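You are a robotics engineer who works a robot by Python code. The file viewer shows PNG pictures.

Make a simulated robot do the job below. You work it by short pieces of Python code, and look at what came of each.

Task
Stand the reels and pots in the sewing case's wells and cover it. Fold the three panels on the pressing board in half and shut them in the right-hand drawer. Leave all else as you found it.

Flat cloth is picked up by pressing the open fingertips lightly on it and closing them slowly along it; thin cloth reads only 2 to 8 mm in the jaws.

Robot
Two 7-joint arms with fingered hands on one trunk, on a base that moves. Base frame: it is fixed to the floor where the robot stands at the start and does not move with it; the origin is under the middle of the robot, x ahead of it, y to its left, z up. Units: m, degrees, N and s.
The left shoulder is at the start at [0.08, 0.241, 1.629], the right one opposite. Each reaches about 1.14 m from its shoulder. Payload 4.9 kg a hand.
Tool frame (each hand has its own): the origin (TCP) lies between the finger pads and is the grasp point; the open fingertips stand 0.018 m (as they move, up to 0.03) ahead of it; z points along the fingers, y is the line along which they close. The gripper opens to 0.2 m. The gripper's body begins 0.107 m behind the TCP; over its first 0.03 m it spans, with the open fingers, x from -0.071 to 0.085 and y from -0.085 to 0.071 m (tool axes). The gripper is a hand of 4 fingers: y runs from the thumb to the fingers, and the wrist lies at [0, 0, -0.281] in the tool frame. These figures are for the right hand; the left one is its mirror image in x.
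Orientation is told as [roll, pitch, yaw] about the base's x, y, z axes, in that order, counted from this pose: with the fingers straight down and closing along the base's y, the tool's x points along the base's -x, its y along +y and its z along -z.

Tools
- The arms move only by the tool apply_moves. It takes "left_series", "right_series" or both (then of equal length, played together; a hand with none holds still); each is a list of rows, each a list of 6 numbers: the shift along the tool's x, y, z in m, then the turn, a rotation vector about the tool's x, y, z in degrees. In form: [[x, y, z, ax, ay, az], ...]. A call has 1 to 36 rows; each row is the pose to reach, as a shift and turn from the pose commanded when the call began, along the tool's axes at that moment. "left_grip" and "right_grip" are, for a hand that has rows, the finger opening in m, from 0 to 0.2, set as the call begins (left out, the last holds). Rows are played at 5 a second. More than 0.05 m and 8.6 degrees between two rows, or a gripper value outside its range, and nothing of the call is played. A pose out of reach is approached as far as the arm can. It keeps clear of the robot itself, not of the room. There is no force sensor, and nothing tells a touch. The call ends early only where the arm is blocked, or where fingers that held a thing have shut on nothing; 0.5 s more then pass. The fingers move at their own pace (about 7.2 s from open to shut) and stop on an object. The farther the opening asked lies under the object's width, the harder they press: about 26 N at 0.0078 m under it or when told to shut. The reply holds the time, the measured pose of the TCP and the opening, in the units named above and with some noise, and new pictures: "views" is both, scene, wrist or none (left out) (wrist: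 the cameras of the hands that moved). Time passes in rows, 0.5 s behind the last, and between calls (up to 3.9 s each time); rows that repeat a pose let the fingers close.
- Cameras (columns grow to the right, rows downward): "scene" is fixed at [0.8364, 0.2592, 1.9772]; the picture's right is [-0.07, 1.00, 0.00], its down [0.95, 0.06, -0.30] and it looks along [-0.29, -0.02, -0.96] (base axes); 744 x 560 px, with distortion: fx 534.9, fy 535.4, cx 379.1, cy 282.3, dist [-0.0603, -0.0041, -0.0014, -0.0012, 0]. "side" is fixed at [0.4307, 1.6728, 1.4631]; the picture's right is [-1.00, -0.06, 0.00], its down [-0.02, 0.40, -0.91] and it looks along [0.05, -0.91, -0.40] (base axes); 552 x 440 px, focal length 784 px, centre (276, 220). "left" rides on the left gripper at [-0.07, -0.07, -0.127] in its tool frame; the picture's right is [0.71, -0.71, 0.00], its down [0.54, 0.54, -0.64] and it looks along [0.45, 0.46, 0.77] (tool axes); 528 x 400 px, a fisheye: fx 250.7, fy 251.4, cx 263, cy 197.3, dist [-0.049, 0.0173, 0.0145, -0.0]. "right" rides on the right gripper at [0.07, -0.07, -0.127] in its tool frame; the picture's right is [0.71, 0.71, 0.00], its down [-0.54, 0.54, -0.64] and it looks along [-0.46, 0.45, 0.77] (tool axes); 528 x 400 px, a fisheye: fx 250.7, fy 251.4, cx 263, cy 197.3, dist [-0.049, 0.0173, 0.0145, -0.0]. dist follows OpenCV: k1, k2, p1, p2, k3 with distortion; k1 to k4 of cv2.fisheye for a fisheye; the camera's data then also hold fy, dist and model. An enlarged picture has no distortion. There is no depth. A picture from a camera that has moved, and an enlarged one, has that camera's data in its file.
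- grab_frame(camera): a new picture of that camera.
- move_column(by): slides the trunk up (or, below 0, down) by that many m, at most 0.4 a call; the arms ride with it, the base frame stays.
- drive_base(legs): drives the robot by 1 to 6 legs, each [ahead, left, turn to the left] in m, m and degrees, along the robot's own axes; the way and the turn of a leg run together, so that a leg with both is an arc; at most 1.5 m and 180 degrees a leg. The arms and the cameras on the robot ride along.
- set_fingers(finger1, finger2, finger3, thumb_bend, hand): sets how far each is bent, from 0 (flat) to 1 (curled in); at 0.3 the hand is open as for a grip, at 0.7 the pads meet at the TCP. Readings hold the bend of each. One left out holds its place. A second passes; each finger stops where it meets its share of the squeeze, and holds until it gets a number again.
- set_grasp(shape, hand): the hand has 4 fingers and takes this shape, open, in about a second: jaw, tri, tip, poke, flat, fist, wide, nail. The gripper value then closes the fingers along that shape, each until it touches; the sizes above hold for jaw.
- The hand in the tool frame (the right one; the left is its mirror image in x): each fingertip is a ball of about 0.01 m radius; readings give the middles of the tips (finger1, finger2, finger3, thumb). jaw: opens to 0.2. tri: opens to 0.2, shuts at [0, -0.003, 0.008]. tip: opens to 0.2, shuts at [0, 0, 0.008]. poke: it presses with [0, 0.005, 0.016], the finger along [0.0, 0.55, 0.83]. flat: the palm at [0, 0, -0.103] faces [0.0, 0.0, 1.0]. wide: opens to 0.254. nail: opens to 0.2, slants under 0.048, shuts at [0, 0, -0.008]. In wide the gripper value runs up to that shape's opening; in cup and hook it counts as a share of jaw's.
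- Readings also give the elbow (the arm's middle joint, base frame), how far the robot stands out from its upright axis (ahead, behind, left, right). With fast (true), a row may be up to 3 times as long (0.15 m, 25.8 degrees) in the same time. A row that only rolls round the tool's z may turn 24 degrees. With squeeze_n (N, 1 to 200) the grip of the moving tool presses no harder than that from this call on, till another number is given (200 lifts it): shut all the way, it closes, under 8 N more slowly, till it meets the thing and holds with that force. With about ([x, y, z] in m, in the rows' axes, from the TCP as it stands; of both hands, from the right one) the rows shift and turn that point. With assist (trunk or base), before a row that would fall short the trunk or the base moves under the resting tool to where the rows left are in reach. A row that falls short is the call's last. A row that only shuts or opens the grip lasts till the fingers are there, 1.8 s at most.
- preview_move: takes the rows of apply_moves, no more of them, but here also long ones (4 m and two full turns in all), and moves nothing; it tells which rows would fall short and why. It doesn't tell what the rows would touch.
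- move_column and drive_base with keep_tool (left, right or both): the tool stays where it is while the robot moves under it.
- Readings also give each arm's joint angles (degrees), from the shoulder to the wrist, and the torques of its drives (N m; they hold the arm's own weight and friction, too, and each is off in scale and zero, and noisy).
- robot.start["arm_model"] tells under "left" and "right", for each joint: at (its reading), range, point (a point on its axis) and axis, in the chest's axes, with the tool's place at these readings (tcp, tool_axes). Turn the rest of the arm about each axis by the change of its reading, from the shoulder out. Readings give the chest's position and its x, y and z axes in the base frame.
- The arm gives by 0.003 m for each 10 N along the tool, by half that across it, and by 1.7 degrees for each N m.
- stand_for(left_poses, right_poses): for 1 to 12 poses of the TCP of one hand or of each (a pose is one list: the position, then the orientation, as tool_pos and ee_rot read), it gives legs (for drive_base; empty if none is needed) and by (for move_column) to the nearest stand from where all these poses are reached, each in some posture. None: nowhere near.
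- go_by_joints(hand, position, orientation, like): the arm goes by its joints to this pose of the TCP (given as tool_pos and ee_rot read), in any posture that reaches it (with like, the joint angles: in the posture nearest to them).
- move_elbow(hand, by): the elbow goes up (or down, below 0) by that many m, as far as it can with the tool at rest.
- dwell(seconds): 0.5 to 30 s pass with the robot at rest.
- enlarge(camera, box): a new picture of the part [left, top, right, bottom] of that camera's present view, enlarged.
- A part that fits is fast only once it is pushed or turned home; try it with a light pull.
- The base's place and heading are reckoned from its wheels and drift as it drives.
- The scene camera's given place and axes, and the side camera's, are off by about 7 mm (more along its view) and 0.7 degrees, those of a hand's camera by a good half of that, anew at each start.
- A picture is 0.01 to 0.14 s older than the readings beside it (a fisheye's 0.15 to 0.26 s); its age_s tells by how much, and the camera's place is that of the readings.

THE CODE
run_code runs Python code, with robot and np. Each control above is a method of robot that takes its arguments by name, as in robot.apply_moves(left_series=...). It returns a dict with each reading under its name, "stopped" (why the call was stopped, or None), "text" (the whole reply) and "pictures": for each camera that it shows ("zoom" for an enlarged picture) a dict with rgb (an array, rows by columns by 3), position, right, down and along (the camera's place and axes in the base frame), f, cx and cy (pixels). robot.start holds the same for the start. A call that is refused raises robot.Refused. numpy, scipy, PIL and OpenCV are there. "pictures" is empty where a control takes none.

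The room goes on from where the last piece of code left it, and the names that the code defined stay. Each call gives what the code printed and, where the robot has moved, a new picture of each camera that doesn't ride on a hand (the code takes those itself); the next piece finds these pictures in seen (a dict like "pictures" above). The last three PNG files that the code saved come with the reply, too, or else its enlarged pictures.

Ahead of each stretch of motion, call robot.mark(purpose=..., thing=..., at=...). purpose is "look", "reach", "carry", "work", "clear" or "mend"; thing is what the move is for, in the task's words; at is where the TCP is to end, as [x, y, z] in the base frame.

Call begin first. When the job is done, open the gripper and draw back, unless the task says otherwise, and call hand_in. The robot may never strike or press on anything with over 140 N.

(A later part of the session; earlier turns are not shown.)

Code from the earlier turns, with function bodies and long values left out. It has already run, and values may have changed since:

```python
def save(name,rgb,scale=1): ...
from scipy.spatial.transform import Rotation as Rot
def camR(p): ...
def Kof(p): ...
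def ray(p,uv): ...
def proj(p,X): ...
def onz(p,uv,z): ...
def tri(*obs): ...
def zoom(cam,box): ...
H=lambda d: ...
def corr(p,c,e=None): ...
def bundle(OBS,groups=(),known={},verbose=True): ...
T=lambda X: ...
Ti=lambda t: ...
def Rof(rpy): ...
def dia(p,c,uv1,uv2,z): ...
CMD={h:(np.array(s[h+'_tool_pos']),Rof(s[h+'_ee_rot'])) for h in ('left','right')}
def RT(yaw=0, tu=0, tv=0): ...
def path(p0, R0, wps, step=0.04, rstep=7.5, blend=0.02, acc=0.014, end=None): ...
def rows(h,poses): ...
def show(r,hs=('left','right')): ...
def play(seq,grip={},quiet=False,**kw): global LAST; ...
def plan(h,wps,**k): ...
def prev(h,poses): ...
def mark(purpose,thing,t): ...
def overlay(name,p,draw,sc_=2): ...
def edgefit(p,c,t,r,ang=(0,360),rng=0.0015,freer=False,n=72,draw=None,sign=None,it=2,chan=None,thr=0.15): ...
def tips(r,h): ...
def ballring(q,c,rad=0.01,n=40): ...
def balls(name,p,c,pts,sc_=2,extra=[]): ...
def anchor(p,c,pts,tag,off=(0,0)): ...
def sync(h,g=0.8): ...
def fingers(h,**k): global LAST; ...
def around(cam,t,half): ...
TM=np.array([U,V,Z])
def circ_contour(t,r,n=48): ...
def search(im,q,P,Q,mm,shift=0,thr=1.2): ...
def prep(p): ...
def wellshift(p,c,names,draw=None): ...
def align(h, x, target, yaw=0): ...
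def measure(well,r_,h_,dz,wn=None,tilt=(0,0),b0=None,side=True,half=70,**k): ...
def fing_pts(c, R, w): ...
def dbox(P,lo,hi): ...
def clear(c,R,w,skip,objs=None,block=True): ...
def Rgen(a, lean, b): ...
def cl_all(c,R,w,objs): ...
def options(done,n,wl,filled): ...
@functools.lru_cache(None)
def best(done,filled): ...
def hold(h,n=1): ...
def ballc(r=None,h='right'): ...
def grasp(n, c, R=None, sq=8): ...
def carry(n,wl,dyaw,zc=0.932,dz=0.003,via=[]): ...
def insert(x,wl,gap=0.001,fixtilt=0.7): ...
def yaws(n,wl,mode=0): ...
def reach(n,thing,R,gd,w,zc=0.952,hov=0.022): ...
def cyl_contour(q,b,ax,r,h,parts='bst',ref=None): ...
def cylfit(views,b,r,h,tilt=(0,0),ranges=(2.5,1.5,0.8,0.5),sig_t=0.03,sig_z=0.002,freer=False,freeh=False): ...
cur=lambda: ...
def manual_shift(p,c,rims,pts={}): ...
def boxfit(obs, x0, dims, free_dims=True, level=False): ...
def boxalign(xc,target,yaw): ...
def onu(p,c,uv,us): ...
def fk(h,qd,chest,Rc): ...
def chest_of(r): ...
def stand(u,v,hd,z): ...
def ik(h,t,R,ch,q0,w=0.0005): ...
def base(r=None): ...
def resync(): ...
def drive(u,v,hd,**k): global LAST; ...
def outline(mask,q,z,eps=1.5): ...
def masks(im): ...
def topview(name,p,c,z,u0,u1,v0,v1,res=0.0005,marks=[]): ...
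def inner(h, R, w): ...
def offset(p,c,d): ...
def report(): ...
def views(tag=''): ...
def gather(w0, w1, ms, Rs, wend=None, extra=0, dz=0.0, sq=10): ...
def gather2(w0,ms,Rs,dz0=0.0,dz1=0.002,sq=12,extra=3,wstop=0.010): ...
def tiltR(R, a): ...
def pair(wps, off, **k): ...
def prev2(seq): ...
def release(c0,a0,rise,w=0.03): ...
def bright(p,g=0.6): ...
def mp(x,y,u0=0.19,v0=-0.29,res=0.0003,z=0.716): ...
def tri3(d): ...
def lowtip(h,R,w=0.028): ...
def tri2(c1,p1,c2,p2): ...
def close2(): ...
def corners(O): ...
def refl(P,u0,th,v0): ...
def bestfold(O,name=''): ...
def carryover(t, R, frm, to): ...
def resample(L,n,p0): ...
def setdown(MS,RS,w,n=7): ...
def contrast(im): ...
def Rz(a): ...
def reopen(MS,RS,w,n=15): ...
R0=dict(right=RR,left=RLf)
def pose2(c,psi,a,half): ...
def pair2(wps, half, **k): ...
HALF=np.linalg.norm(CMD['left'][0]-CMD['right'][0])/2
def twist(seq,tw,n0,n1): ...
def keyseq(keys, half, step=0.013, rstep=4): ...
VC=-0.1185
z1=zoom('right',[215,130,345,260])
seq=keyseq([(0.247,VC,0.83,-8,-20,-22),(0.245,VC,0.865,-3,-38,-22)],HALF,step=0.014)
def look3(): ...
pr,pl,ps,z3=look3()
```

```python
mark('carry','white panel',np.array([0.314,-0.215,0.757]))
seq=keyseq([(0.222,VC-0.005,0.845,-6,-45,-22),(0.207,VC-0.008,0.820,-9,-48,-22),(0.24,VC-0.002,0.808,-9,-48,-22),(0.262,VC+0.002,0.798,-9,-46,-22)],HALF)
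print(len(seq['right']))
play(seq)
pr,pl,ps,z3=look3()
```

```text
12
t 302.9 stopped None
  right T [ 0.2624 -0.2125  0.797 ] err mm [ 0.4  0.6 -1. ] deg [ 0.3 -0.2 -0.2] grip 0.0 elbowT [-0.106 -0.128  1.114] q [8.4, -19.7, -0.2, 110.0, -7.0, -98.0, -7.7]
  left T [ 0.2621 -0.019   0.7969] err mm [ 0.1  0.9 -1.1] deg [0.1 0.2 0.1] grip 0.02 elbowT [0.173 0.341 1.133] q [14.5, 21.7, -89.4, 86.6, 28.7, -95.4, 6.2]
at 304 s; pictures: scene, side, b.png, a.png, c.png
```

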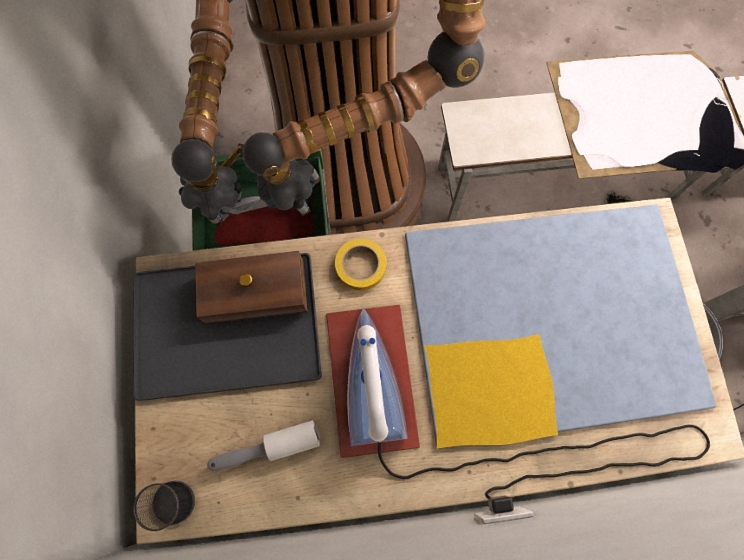

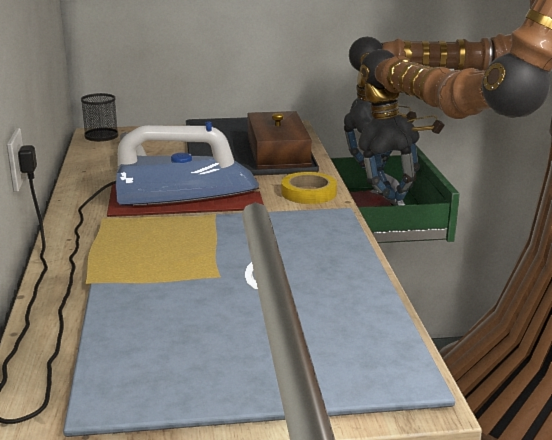

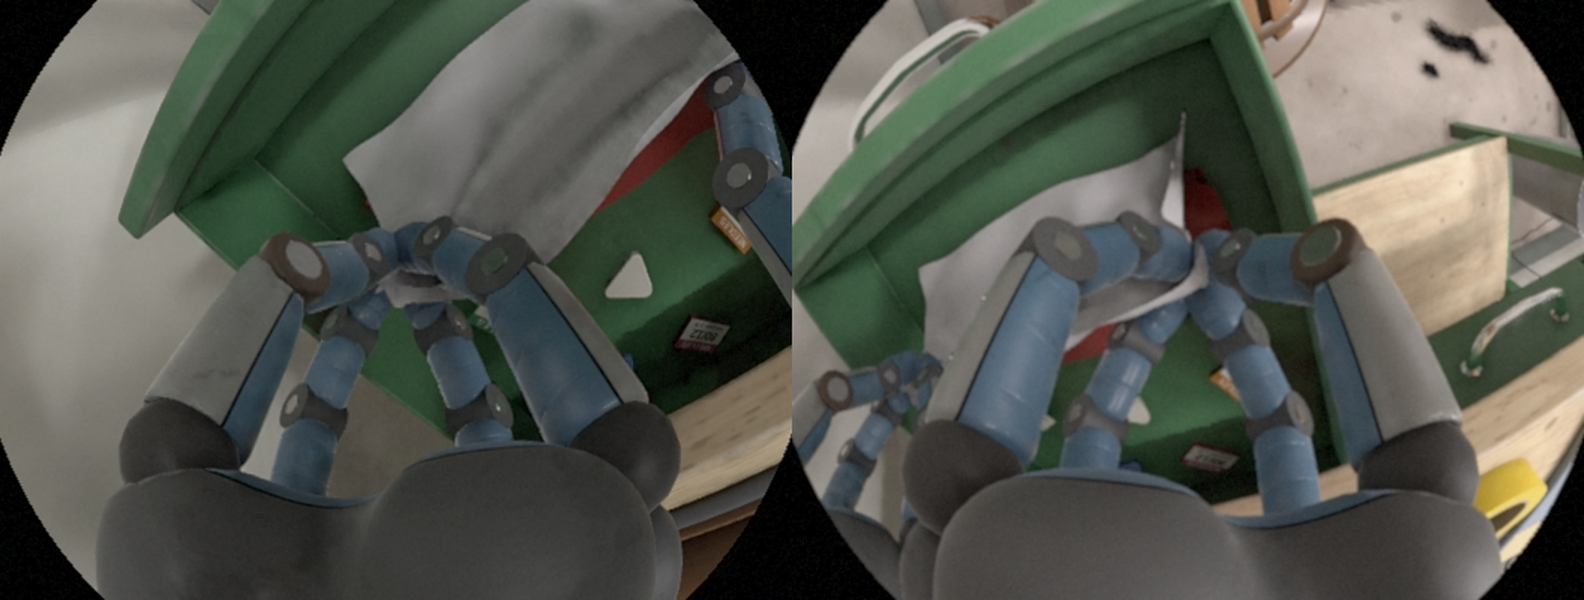

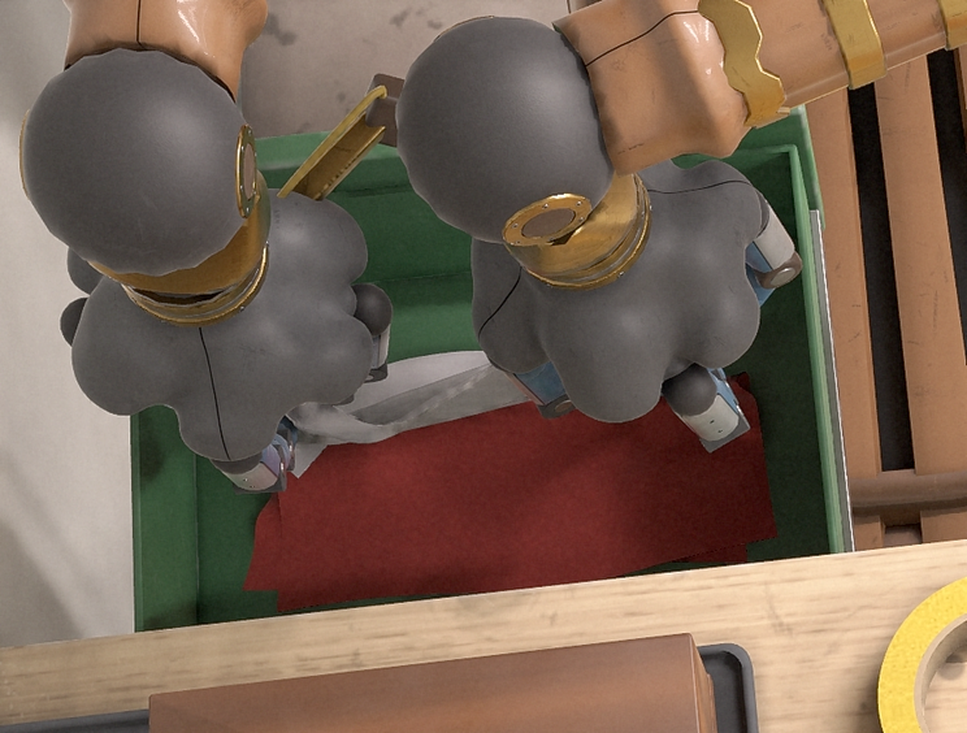

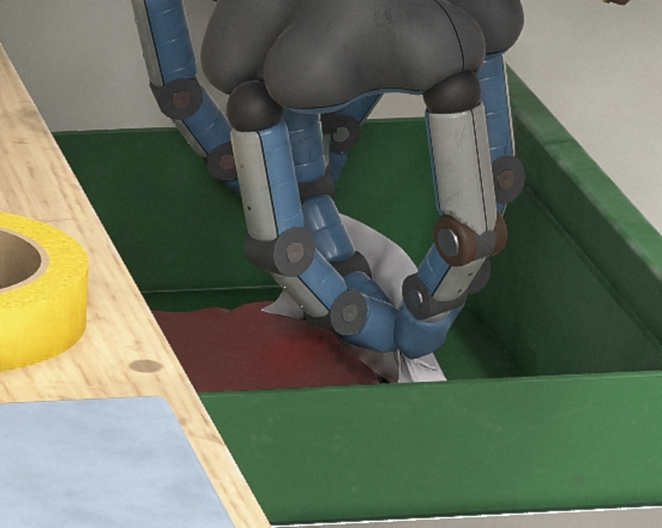

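```python
mark('mend','white panel',np.array([0.35,-0.215,0.85]))
seq=keyseq([(0.275,VC,0.835,0,-35,-24),(0.32,VC,0.858,18,-18,-28),(0.35,VC,0.852,32,-8,-30)],HALF,step=0.016)
prev2(seq)
play(seq)
def look4():
    pr=robot.grab_frame(camera='right')['pictures']['right']; pl=robot.grab_frame(camera='left')['pictures']['left']
    save('b.png',np.hstack([bright(pr,0.7)['rgb'],bright(pl,0.7)['rgb']]),1.5)
    ps=zoom('scene',[170,130,350,270]); save('a.png',bright(ps,0.8)['rgb'],1.3)
    z3=around('side',np.array([0.32,-0.10,0.79]),50); save('c.png',z3['rgb'],1.2)
    return pr,pl,ps,z3
pr,pl,ps,z3=look4()
```

```text
11 every row is in reach
left fingertips at the last pose, as now bent (base frame): [[0.34, 0.04, 0.84], [0.358, 0.033, 0.849], [0.355, 0.048, 0.853], [0.345, 0.056, 0.847]]
right fingertips at the last pose, as now bent (base frame): [[0.381, -0.141, 0.838], [0.397, -0.139, 0.848], [0.398, -0.156, 0.848], [0.383, -0.154, 0.84]]
t 307.0 stopped None
  right T [ 0.35   -0.2144  0.8509] err mm [-0.   0.7 -1.1] deg [ 0.1  0.1 -0. ] grip 0.0 elbowT [-0.208 -0.151  1.153] q [-0.9, -33.5, 6.2, 120.1, -1.1, -54.5, -37.8]
  left T [ 0.3507 -0.0213  0.8509] err mm [ 0.7  0.6 -1.1] deg [0.  0.2 0.2] grip 0.02 elbowT [0.207 0.36  1.15 ] q [16.5, 28.8, -109.5, 96.6, -4.3, -95.0, 19.9]
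at 308 s; pictures: scene, side, b.png, a.png, c.png
```

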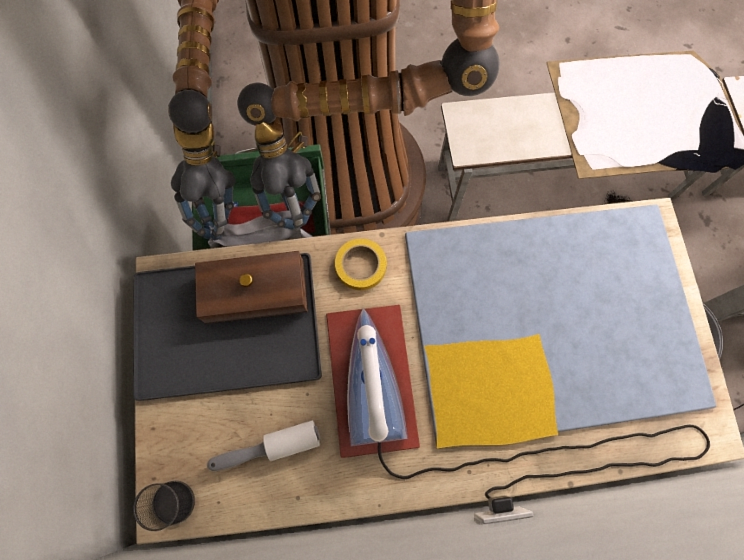

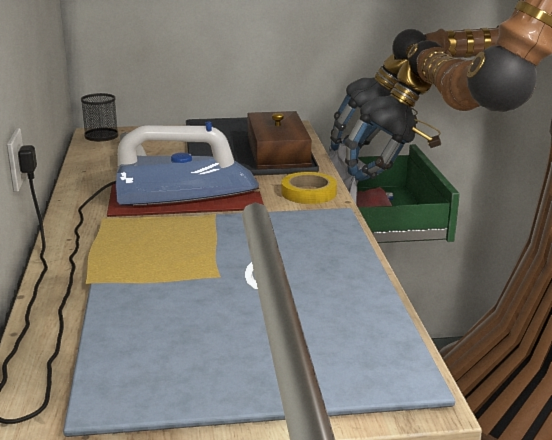

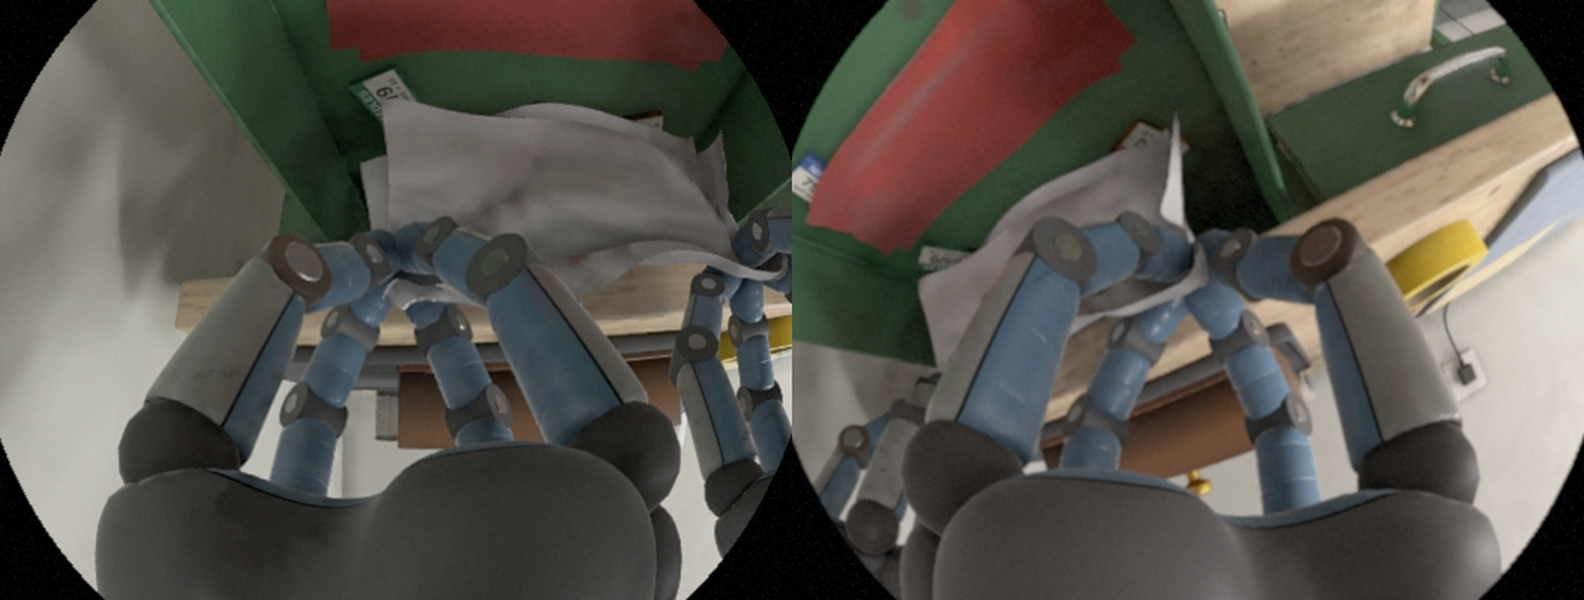

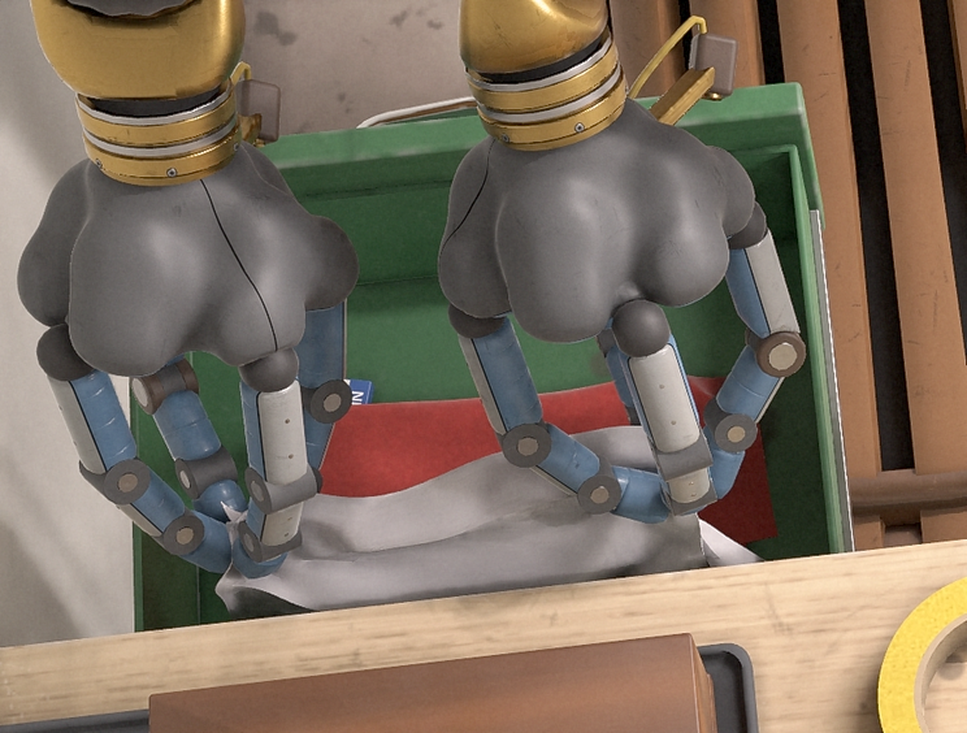

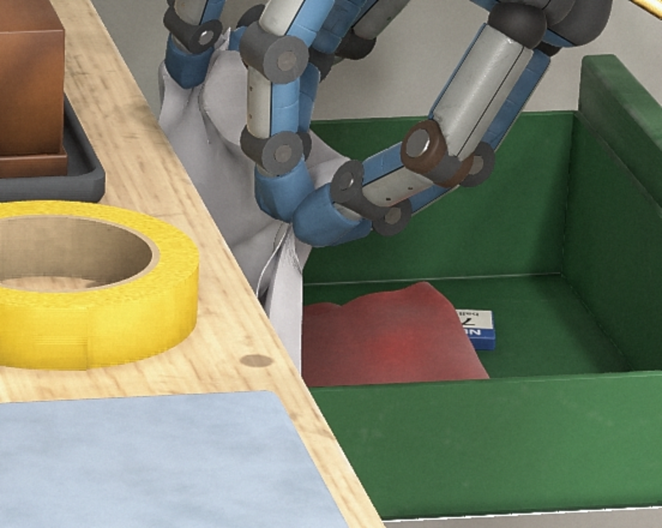

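```python
def tri_rl(a,b,pr,pl,s=1.5):
    qr=corr(pr,'right'); ql=corr(pl,'left')
    return tri2(T(qr['position']),T(onz(qr,np.array(a)/s,0.72)),T(ql['position']),T(onz(ql,(np.array(b)-[528*s,0])/s,0.72))).round(4)
print('near left',tri_rl((722,131),(1175,113),pr,pl)); print('near right',tri_rl((384,101),(918,280),pr,pl)); print('mid',tri_rl((560,103),(1020,196),pr,pl))
seq=keyseq([(0.364,VC,0.83,33,-8,-30),(0.37,VC,0.815,33,-8,-30),(0.338,VC,0.803,30,-8,-28),(0.305,VC,0.79,24,-6,-22),(0.278,VC,0.775,17,-3,-14),(0.258,VC,0.759,10,0,-6)],HALF)
prev2(seq)
for p,R in seq['left']: print(T(p).round(3),T(p+R@np.array([-0.07,-0.07,-0.127])).round(3))
```

```text
near left [0.3543 0.0068 0.7489]
near right [ 0.3419 -0.2226  0.743 ]
mid [ 0.3614 -0.1133  0.7278]
16 every row is in reach
left fingertips at the last pose, as now bent (base frame): [[0.25, 0.018, 0.751], [0.27, 0.02, 0.755], [0.263, 0.033, 0.757], [0.249, 0.035, 0.753]]
right fingertips at the last pose, as now bent (base frame): [[0.285, -0.16, 0.746], [0.303, -0.154, 0.749], [0.303, -0.17, 0.751], [0.29, -0.172, 0.749]]
[ 0.352 -0.022  0.849] [0.209 0.014 0.915]
[ 0.356 -0.022  0.842] [0.214 0.014 0.907]
[ 0.363 -0.022  0.831] [0.219 0.014 0.895]
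[ 0.368 -0.022  0.82 ] [0.224 0.014 0.883]
[ 0.363 -0.022  0.812] [0.22  0.013 0.877]
[ 0.351 -0.022  0.808] [0.209 0.012 0.875]
[ 0.339 -0.022  0.804] [0.198 0.011 0.873]
[ 0.328 -0.022  0.799] [0.188 0.008 0.872]
[ 0.316 -0.022  0.794] [0.177 0.005 0.872]
[ 0.304 -0.022  0.789] [0.168 0.001 0.871]
[ 0.293 -0.022  0.783] [ 0.159 -0.004  0.871]
[ 0.282 -0.022  0.777] [ 0.151 -0.009  0.87 ]
[ 0.272 -0.022  0.77 ] [ 0.145 -0.016  0.869]
[ 0.264 -0.022  0.764] [ 0.142 -0.021  0.868]
[ 0.26  -0.022  0.76 ] [ 0.14  -0.024  0.868]
[ 0.258 -0.022  0.759] [ 0.139 -0.025  0.867]
at 308 s; pictures: scene, side
```

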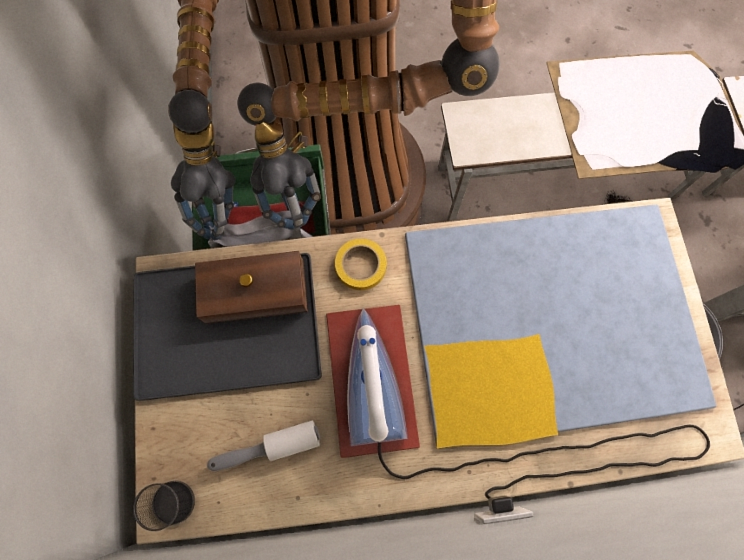

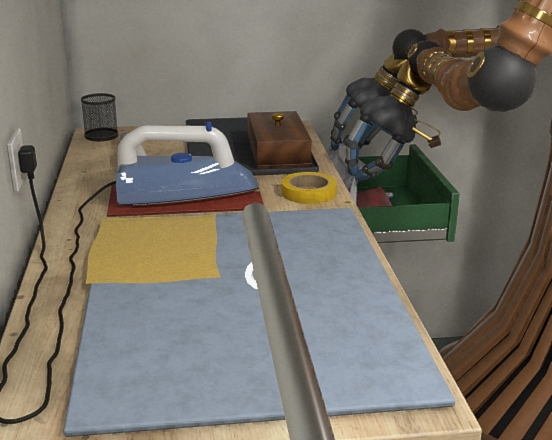

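```python
mark('carry','white panel',np.array([0.256,-0.215,0.759]))
seq=keyseq([(0.366,VC,0.832,33,-8,-30),(0.342,VC,0.816,31,-8,-29),(0.308,VC,0.797,25,-6,-24),(0.278,VC,0.777,17,-3,-15),(0.256,VC,0.759,10,0,-6)],HALF,step=0.012)
print(len(seq['right']))
play(seq)
pr,pl,ps,z3=look4()
```

```text
16
t 311.4 stopped None
  right T [ 0.2559 -0.2144  0.7581] err mm [-0.1  0.8 -0.9] deg [ 0.2  0.2 -0.3] grip 0.0 elbowT [-0.192 -0.168  1.145] q [-5.2, -31.5, 7.9, 111.4, -1.8, -70.3, -44.6]
  left T [ 0.2563 -0.021   0.7579] err mm [ 0.3  0.9 -1.1] deg [0.3 0.1 0. ] grip 0.02 elbowT [0.123 0.347 1.115] q [23.1, 16.1, -104.1, 87.9, 4.8, -88.6, 29.8]
at 313 s; pictures: scene, side, b.png, a.png, c.png
```

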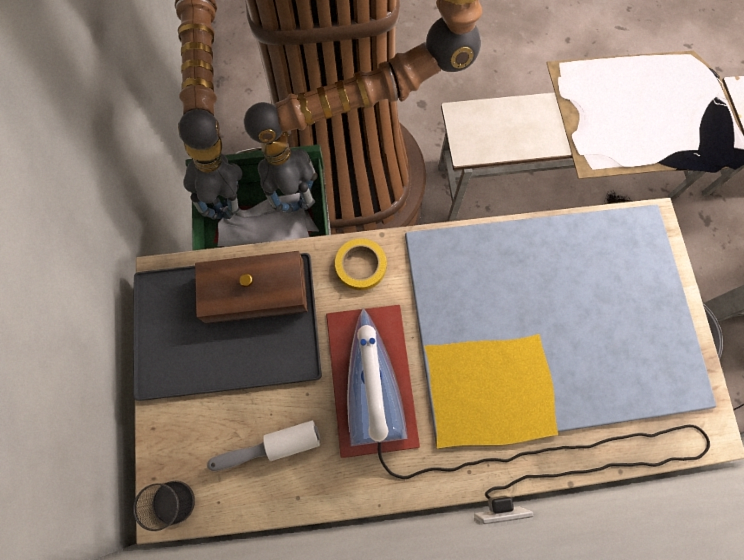

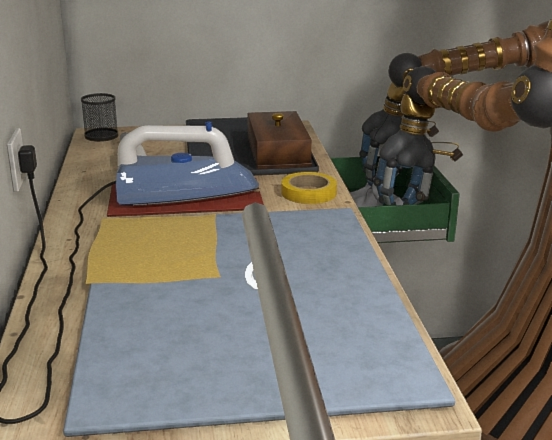

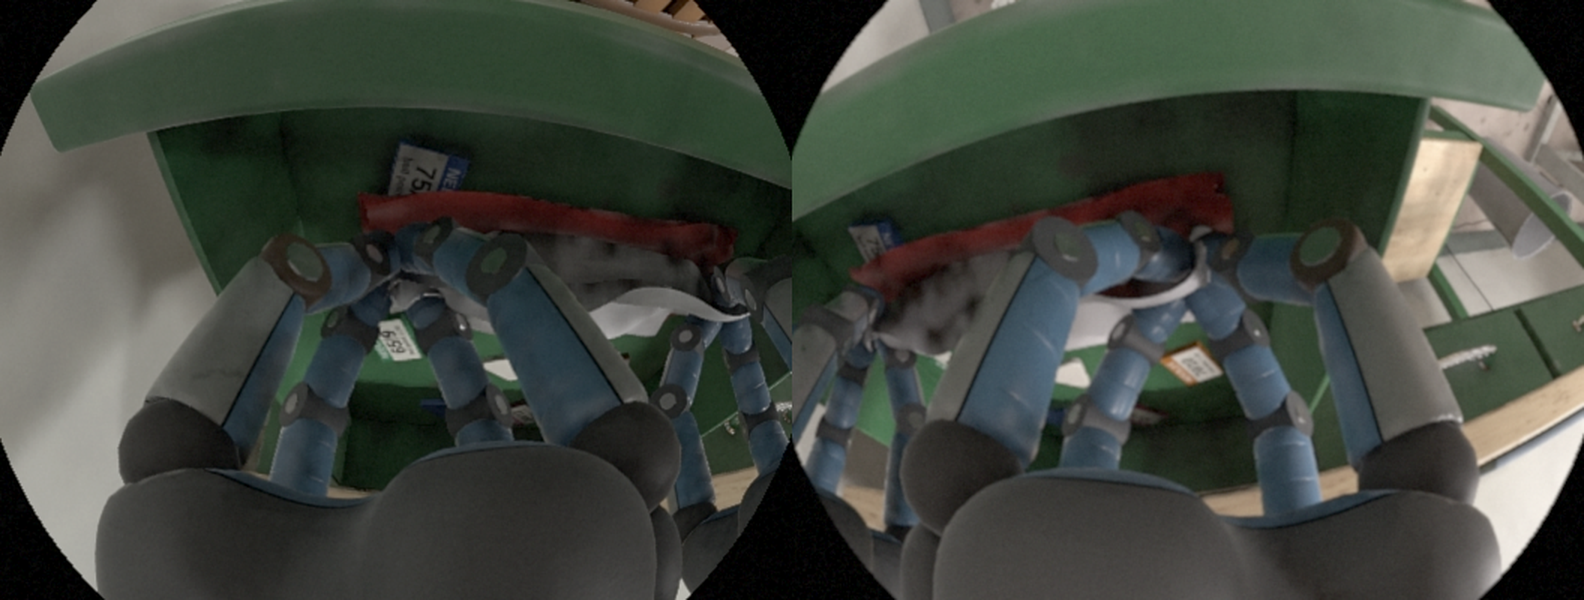

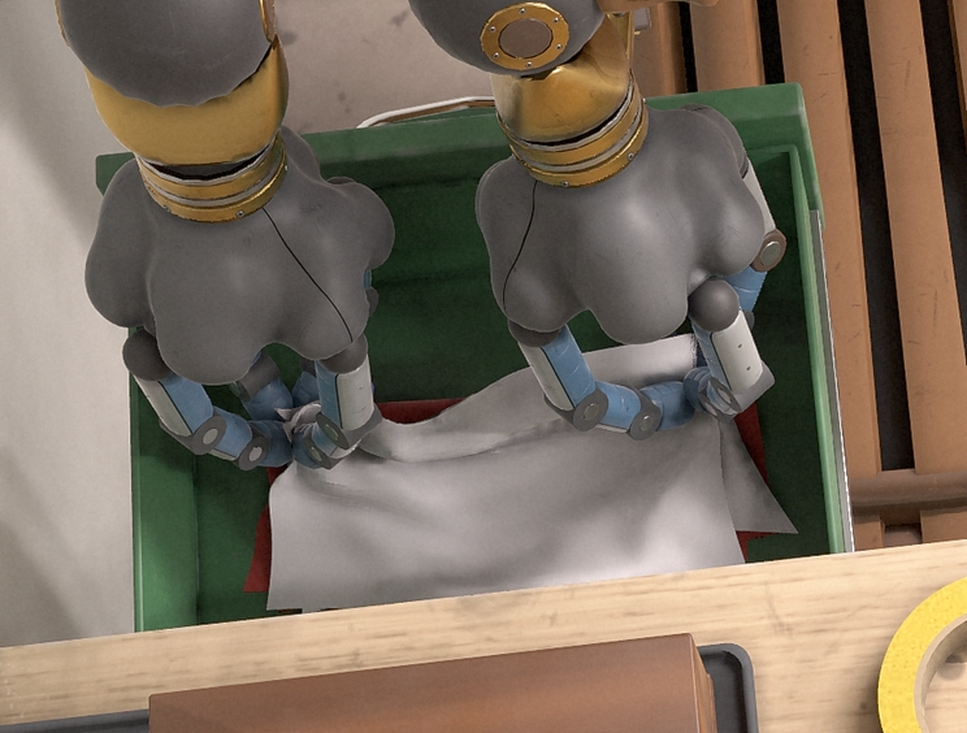

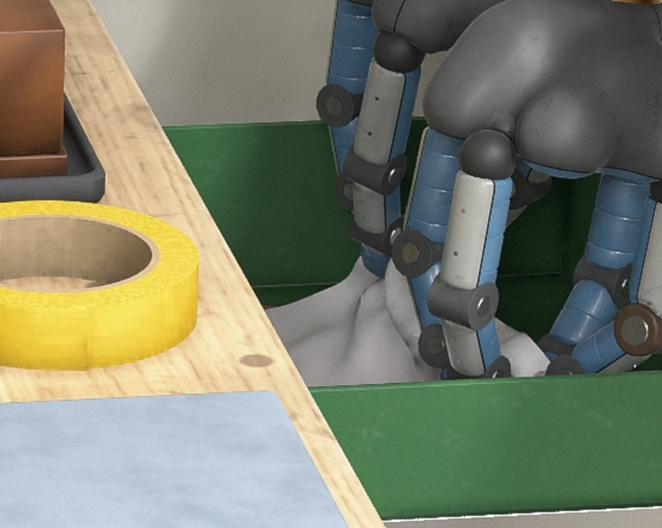

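```python
mark('clear','white panel',np.array([0.27,-0.215,0.89]))
def rowsK(keys,half):
    out={'right':[],'left':[]}
    for k in keys:
        p=pose2(k[:3],0,k[3],half)
        for h,t in (('right',k[4]),('left',k[5])): out[h].append((Ti(p[h][0]),p[h][1]@Rot.from_rotvec([0,0,-np.radians(t)]).as_matrix()))
    return out
ks=[(0.2555,0.759,10,-6),(0.2545,0.7595,9.5,-5),(0.253,0.760,9,-4),(0.251,0.761,8,-3),(0.248,0.763,7,-2),(0.243,0.767,6,-1),(0.237,0.773,5,0),(0.232,0.782,5,0),(0.229,0.794,5,0),(0.229,0.81,6,0),(0.234,0.83,9,0),(0.244,0.852,12,0),(0.256,0.872,15,0),(0.266,0.885,17,0),(0.27,0.89,18,0)]
seq=rowsK([(u_,VC,z_,a_,0,t_) for u_,z_,a_,t_ in ks],HALF)
play(seq,{'left':0.034,'right':0.034})
pr,pl,ps,z3=look4()
```

```text
t 316.8 stopped None
  right T [ 0.27   -0.2146  0.889 ] err mm [-0.   0.6 -1. ] deg [-0.1  0.1 -0.3] grip 0.0342 elbowT [-0.232 -0.17   1.167] q [-4.8, -37.2, 8.4, 131.0, -0.9, -76.1, -44.5]
  left T [ 0.2709 -0.0211  0.8887] err mm [ 0.9  0.8 -1.3] deg [ 0.3 -0.  -0.2] grip 0.0331 elbowT [0.136 0.36  1.12 ] q [25.8, 18.4, -107.1, 106.4, -1.1, -104.4, 36.8]
at 317 s; pictures: scene, side, b.png, a.png, c.png
```

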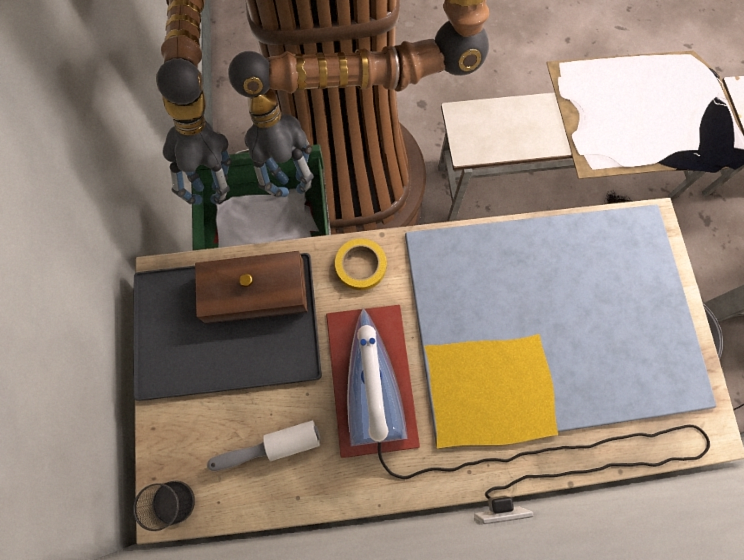

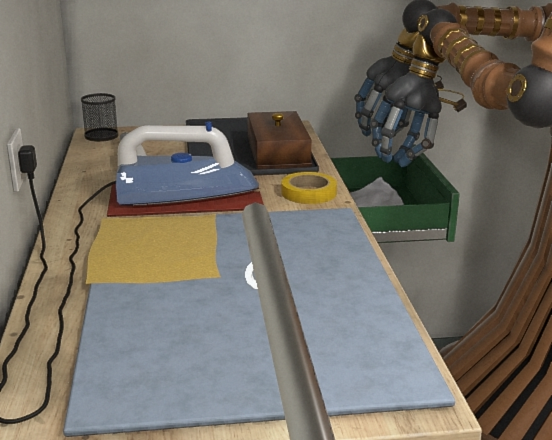

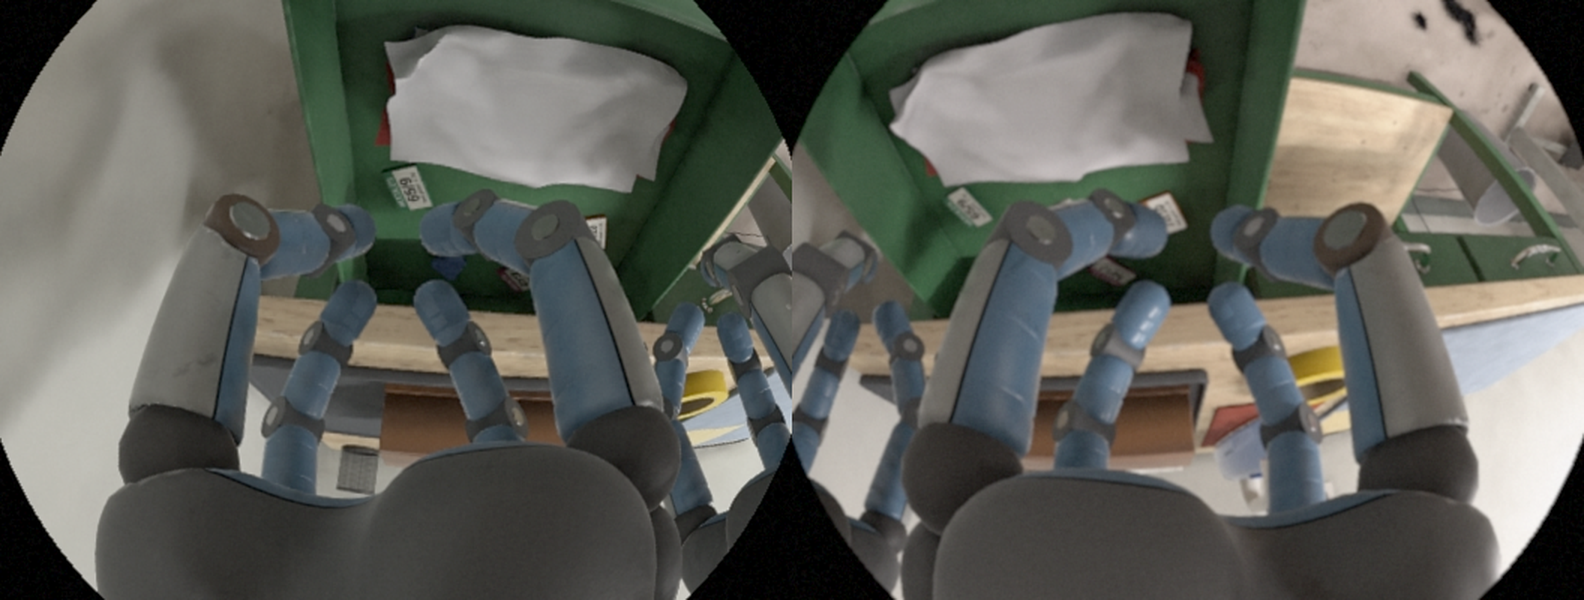

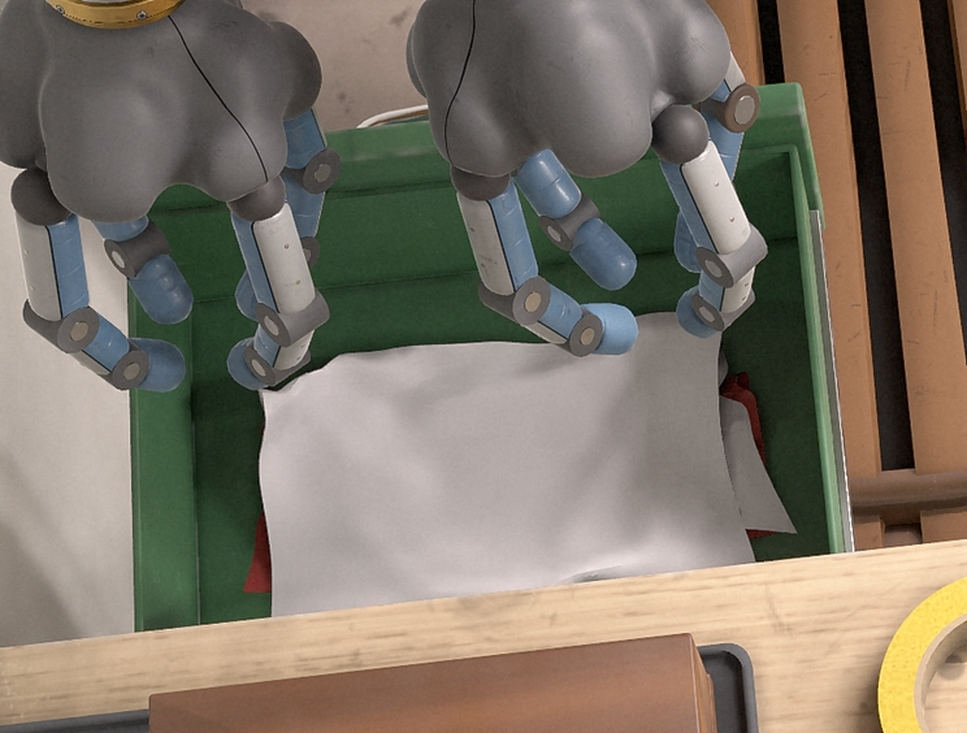

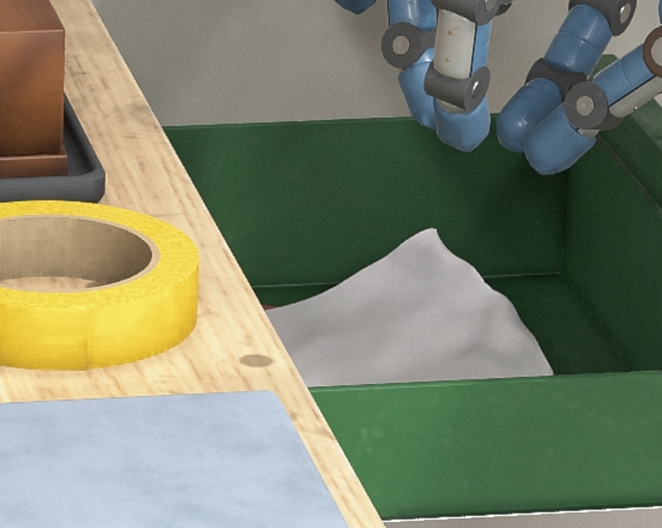

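```python
zr=zoom('right',[235,0,475,140]); zl=zoom('left',[50,0,290,140])
topview('a.png',bright(zr,0.8),'right',0.714,0.17,0.40,-0.29,0.06,res=0.0003)
topview('b.png',bright(zl,0.8),'left',0.714,0.17,0.40,-0.29,0.06,res=0.0003)
z1=zoom('right',[245,10,325,115]); save('c.png',bright(z1,0.8)['rgb'],1.6)
qs=corr(z3,'side'); qc=corr(ps,'scene')
print(tri2(T(qs['position']),T(onz(qs,np.array([432,229])/1.2,0.75)),T(qc['position']),T(onz(qc,np.array([263,391])/1.3,0.75))))
```

```text
[ 0.2409 -0.2277  0.7555]
at 317 s; pictures: a.png, b.png, c.png
```

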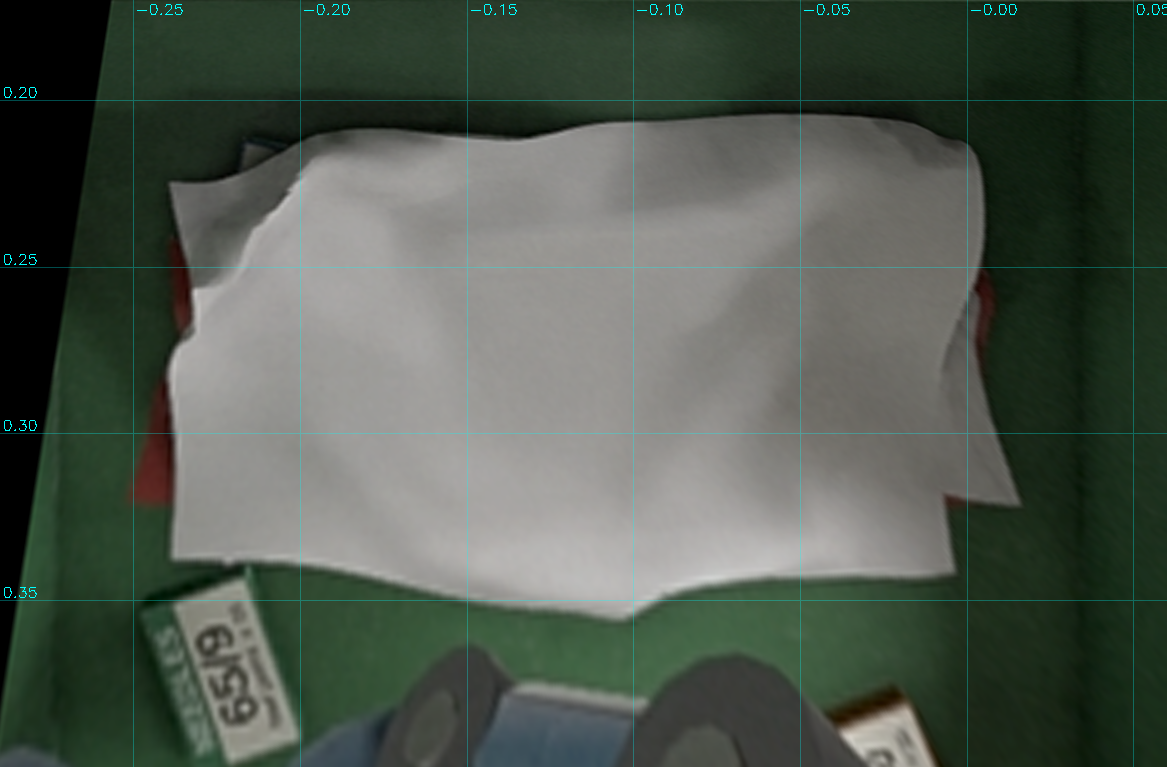

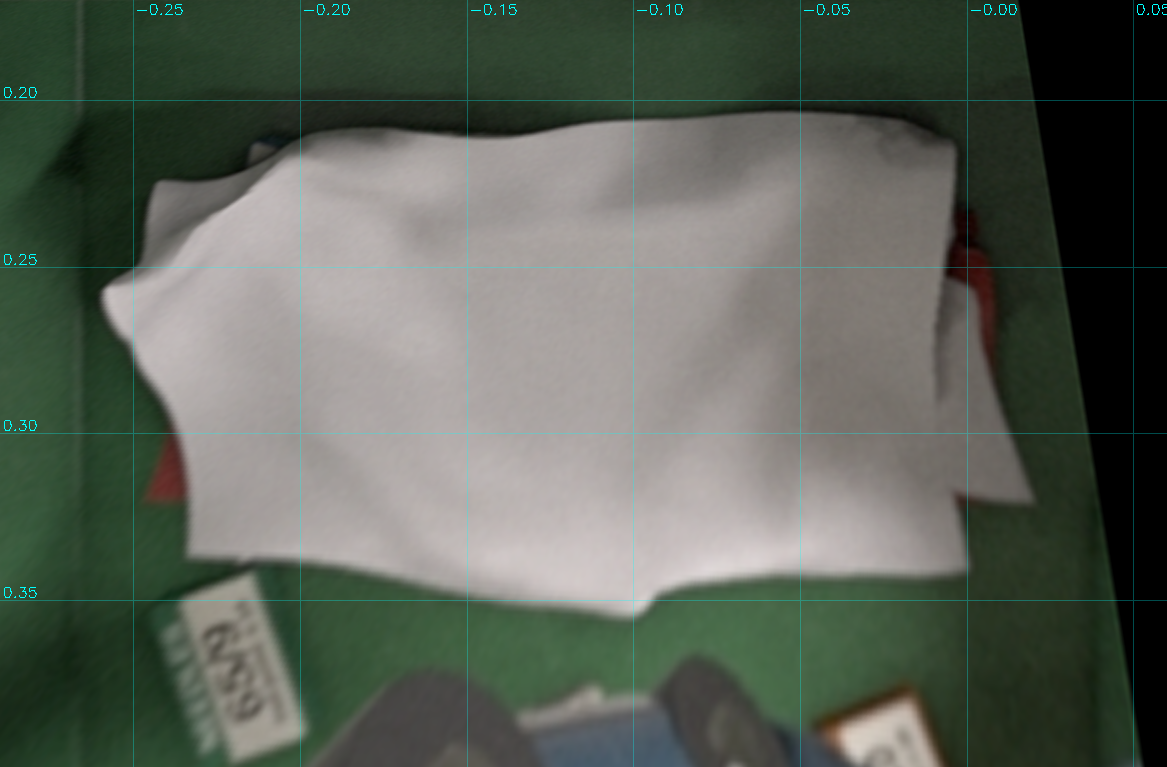

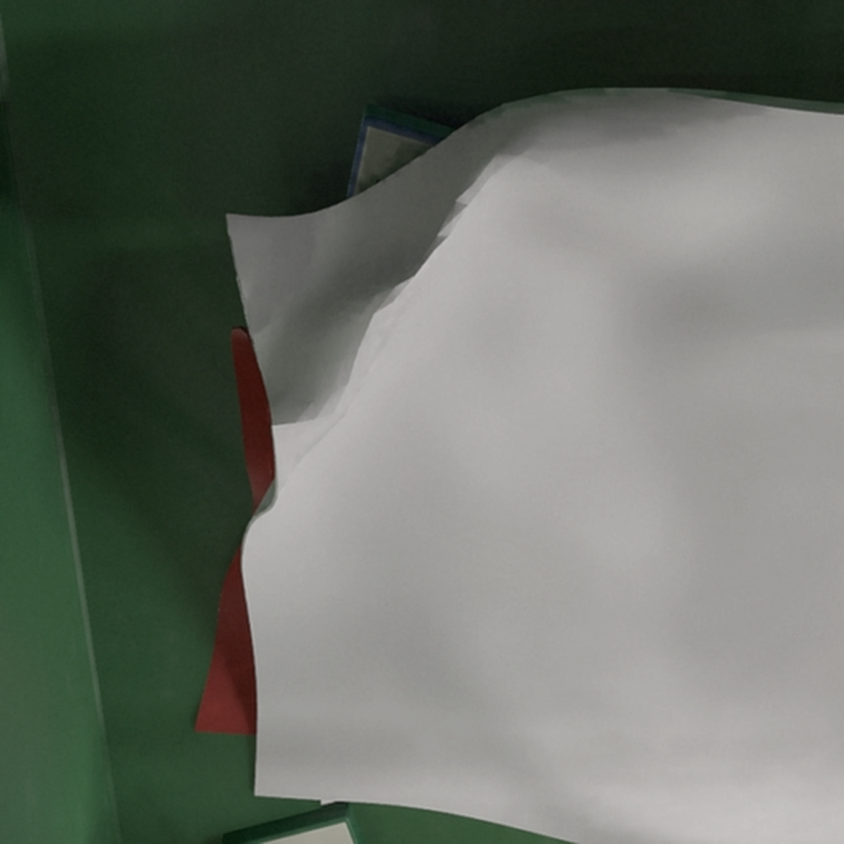

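```python
RM=dict(right=RT(-45,tu=0,tv=-8),left=RT(-135,tu=-2.5,tv=-20))
def nearouter(h,R,w):
    P=[TM@R@(np.array(d)*(w/2+0.01)+[0,0,0.008]) for d in ([1,0,0],[0,1,0],[-1,0,0],[0,-1,0])]
    sg=1 if h=='left' else -1; return max(P,key=lambda a:sg*a[1]-a[0])
PT=dict(right=np.array([0.241,-0.223,0.7315]),left=np.array([0.3345,-0.017,0.7198]))
E={h:PT[h]-nearouter(h,RM[h],0.034) for h in RM}; print(E)
sR=plan('right',[(E['right']+[0.003,0,0.06],RM['right']),(E['right']+[0.002,0,0.012],None)],step=0.025,rstep=4,acc=0.008,end=0.008)
sL=plan('left',[(E['left']+[-0.012,0,0.07],RM['left']),(E['left'],None)],step=0.025,rstep=4,acc=0.008,end=0.004)
n=max(len(sR),len(sL)); sR=resample(sR,n,CMD['right']); sL=resample(sL,n,CMD['left'])
sR+=[(Ti(E['right']+d),RM['right']) for d in np.array([[0.001,0,0.007],[0,0,0.003],[-0.001,0,0.001],[-0.002,0,0],[-0.003,0,0]])]
sL+=[(Ti(E['left']+np.array([-0.011,0.010,0.0012])*a),RM['left']) for a in (0.1,0.35,0.62,0.87,1)]
seq=dict(right=sR,left=sL); prev2(seq)
mark('work','white panel',E['right'])
play(seq); report()
seq={h:plan(h,[(T(CMD[h][0])+[0,0,0.015],None),(np.array([0.295,-0.208 if h=='right' else -0.026,0.83]),tiltR(R0[h],20))],step=0.022,rstep=3,acc=0.007,blend=0.008) for h in RM}
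n=max(len(v) for v in seq.values()); seq={h:resample(v,n,CMD[h]) for h,v in seq.items()}
mark('clear','white panel',np.array([0.295,-0.208,0.83]))
play(seq)
zr=zoom('right',[200,0,500,200]); zl=zoom('left',[28,0,328,200])
topview('a.png',bright(zr,0.8),'right',0.714,0.17,0.40,-0.29,0.06,res=0.0003)
topview('b.png',bright(zl,0.8),'left',0.714,0.17,0.40,-0.29,0.06,res=0.0003)
z3=around('side',np.array([0.32,-0.10,0.79]),50); save('c.png',z3['rgb'],1.2)
```

```text
{'right': array([ 0.2588, -0.2039,  0.7421]), 'left': array([ 0.3494, -0.0357,  0.7346])}
17 every row is in reach
left fingertips at the last pose, as now bent (base frame): [[0.326, 0.015, 0.721], [0.361, 0.022, 0.734], [0.355, 0.06, 0.733], [0.32, 0.053, 0.719]]
right fingertips at the last pose, as now bent (base frame): [[0.268, -0.138, 0.731], [0.305, -0.131, 0.736], [0.312, -0.168, 0.736], [0.275, -0.175, 0.731]]
t 320.5 stopped None
  right T [ 0.256  -0.2037  0.7414] err mm [ 0.2  0.2 -0.7] deg [-0.   0.1  0.1] grip 0.0342 elbowT [-0.18  -0.17   1.139] q [-5.5, -29.7, 10.4, 108.3, 5.9, -71.0, -49.6]
  left T [ 0.3387 -0.0246  0.7351] err mm [ 0.3  1.1 -0.7] deg [ 0.1 -0.  -0.1] grip 0.0342 elbowT [0.144 0.372 1.123] q [28.5, 20.0, -109.4, 84.3, -0.9, -72.1, 37.3]
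left [[-0.0268, -0.0001, 0.0077], [-0.0005, 0.0271, 0.0084], [0.0269, 0.0007, 0.0078], [-0.0001, -0.0265, 0.008]] [[0.3231, -0.0438, 0.7221], [0.3589, -0.0445, 0.7344], [0.36, -0.0065, 0.7337], [0.3241, -0.0063, 0.7204]] dtq [  0.12 -15.86  -6.91   9.13  -0.4    0.39  -0.1 ]
right [[0.0265, 0.0, 0.0078], [0.0002, 0.0272, 0.008], [-0.0268, -0.0001, 0.0078], [0.0001, -0.0276, 0.0081]] [[0.2385, -0.185, 0.7311], [0.276, -0.1843, 0.7361], [0.2758, -0.2227, 0.7363], [0.2378, -0.2232, 0.7307]] dtq [ -0.14 -22.47  -2.67   0.79   0.16   0.33   0.  ]
t 322.8 stopped None
  right T [ 0.295  -0.2076  0.8288] err mm [-0.   0.4 -1.2] deg [ 0.1  0.1 -0. ] grip 0.0342 elbowT [-0.212 -0.166  1.155] q [-4.5, -34.2, 7.0, 121.0, -2.0, -67.0, -43.8]
  left T [ 0.2956 -0.0258  0.8287] err mm [ 0.6  0.2 -1.3] deg [-0.1 -0.1 -0.2] grip 0.0342 elbowT [0.132 0.356 1.118] q [24.8, 17.7, -106.2, 97.0, -3.8, -94.8, 37.1]
at 323 s; pictures: scene, side, a.png, b.png, c.png
```

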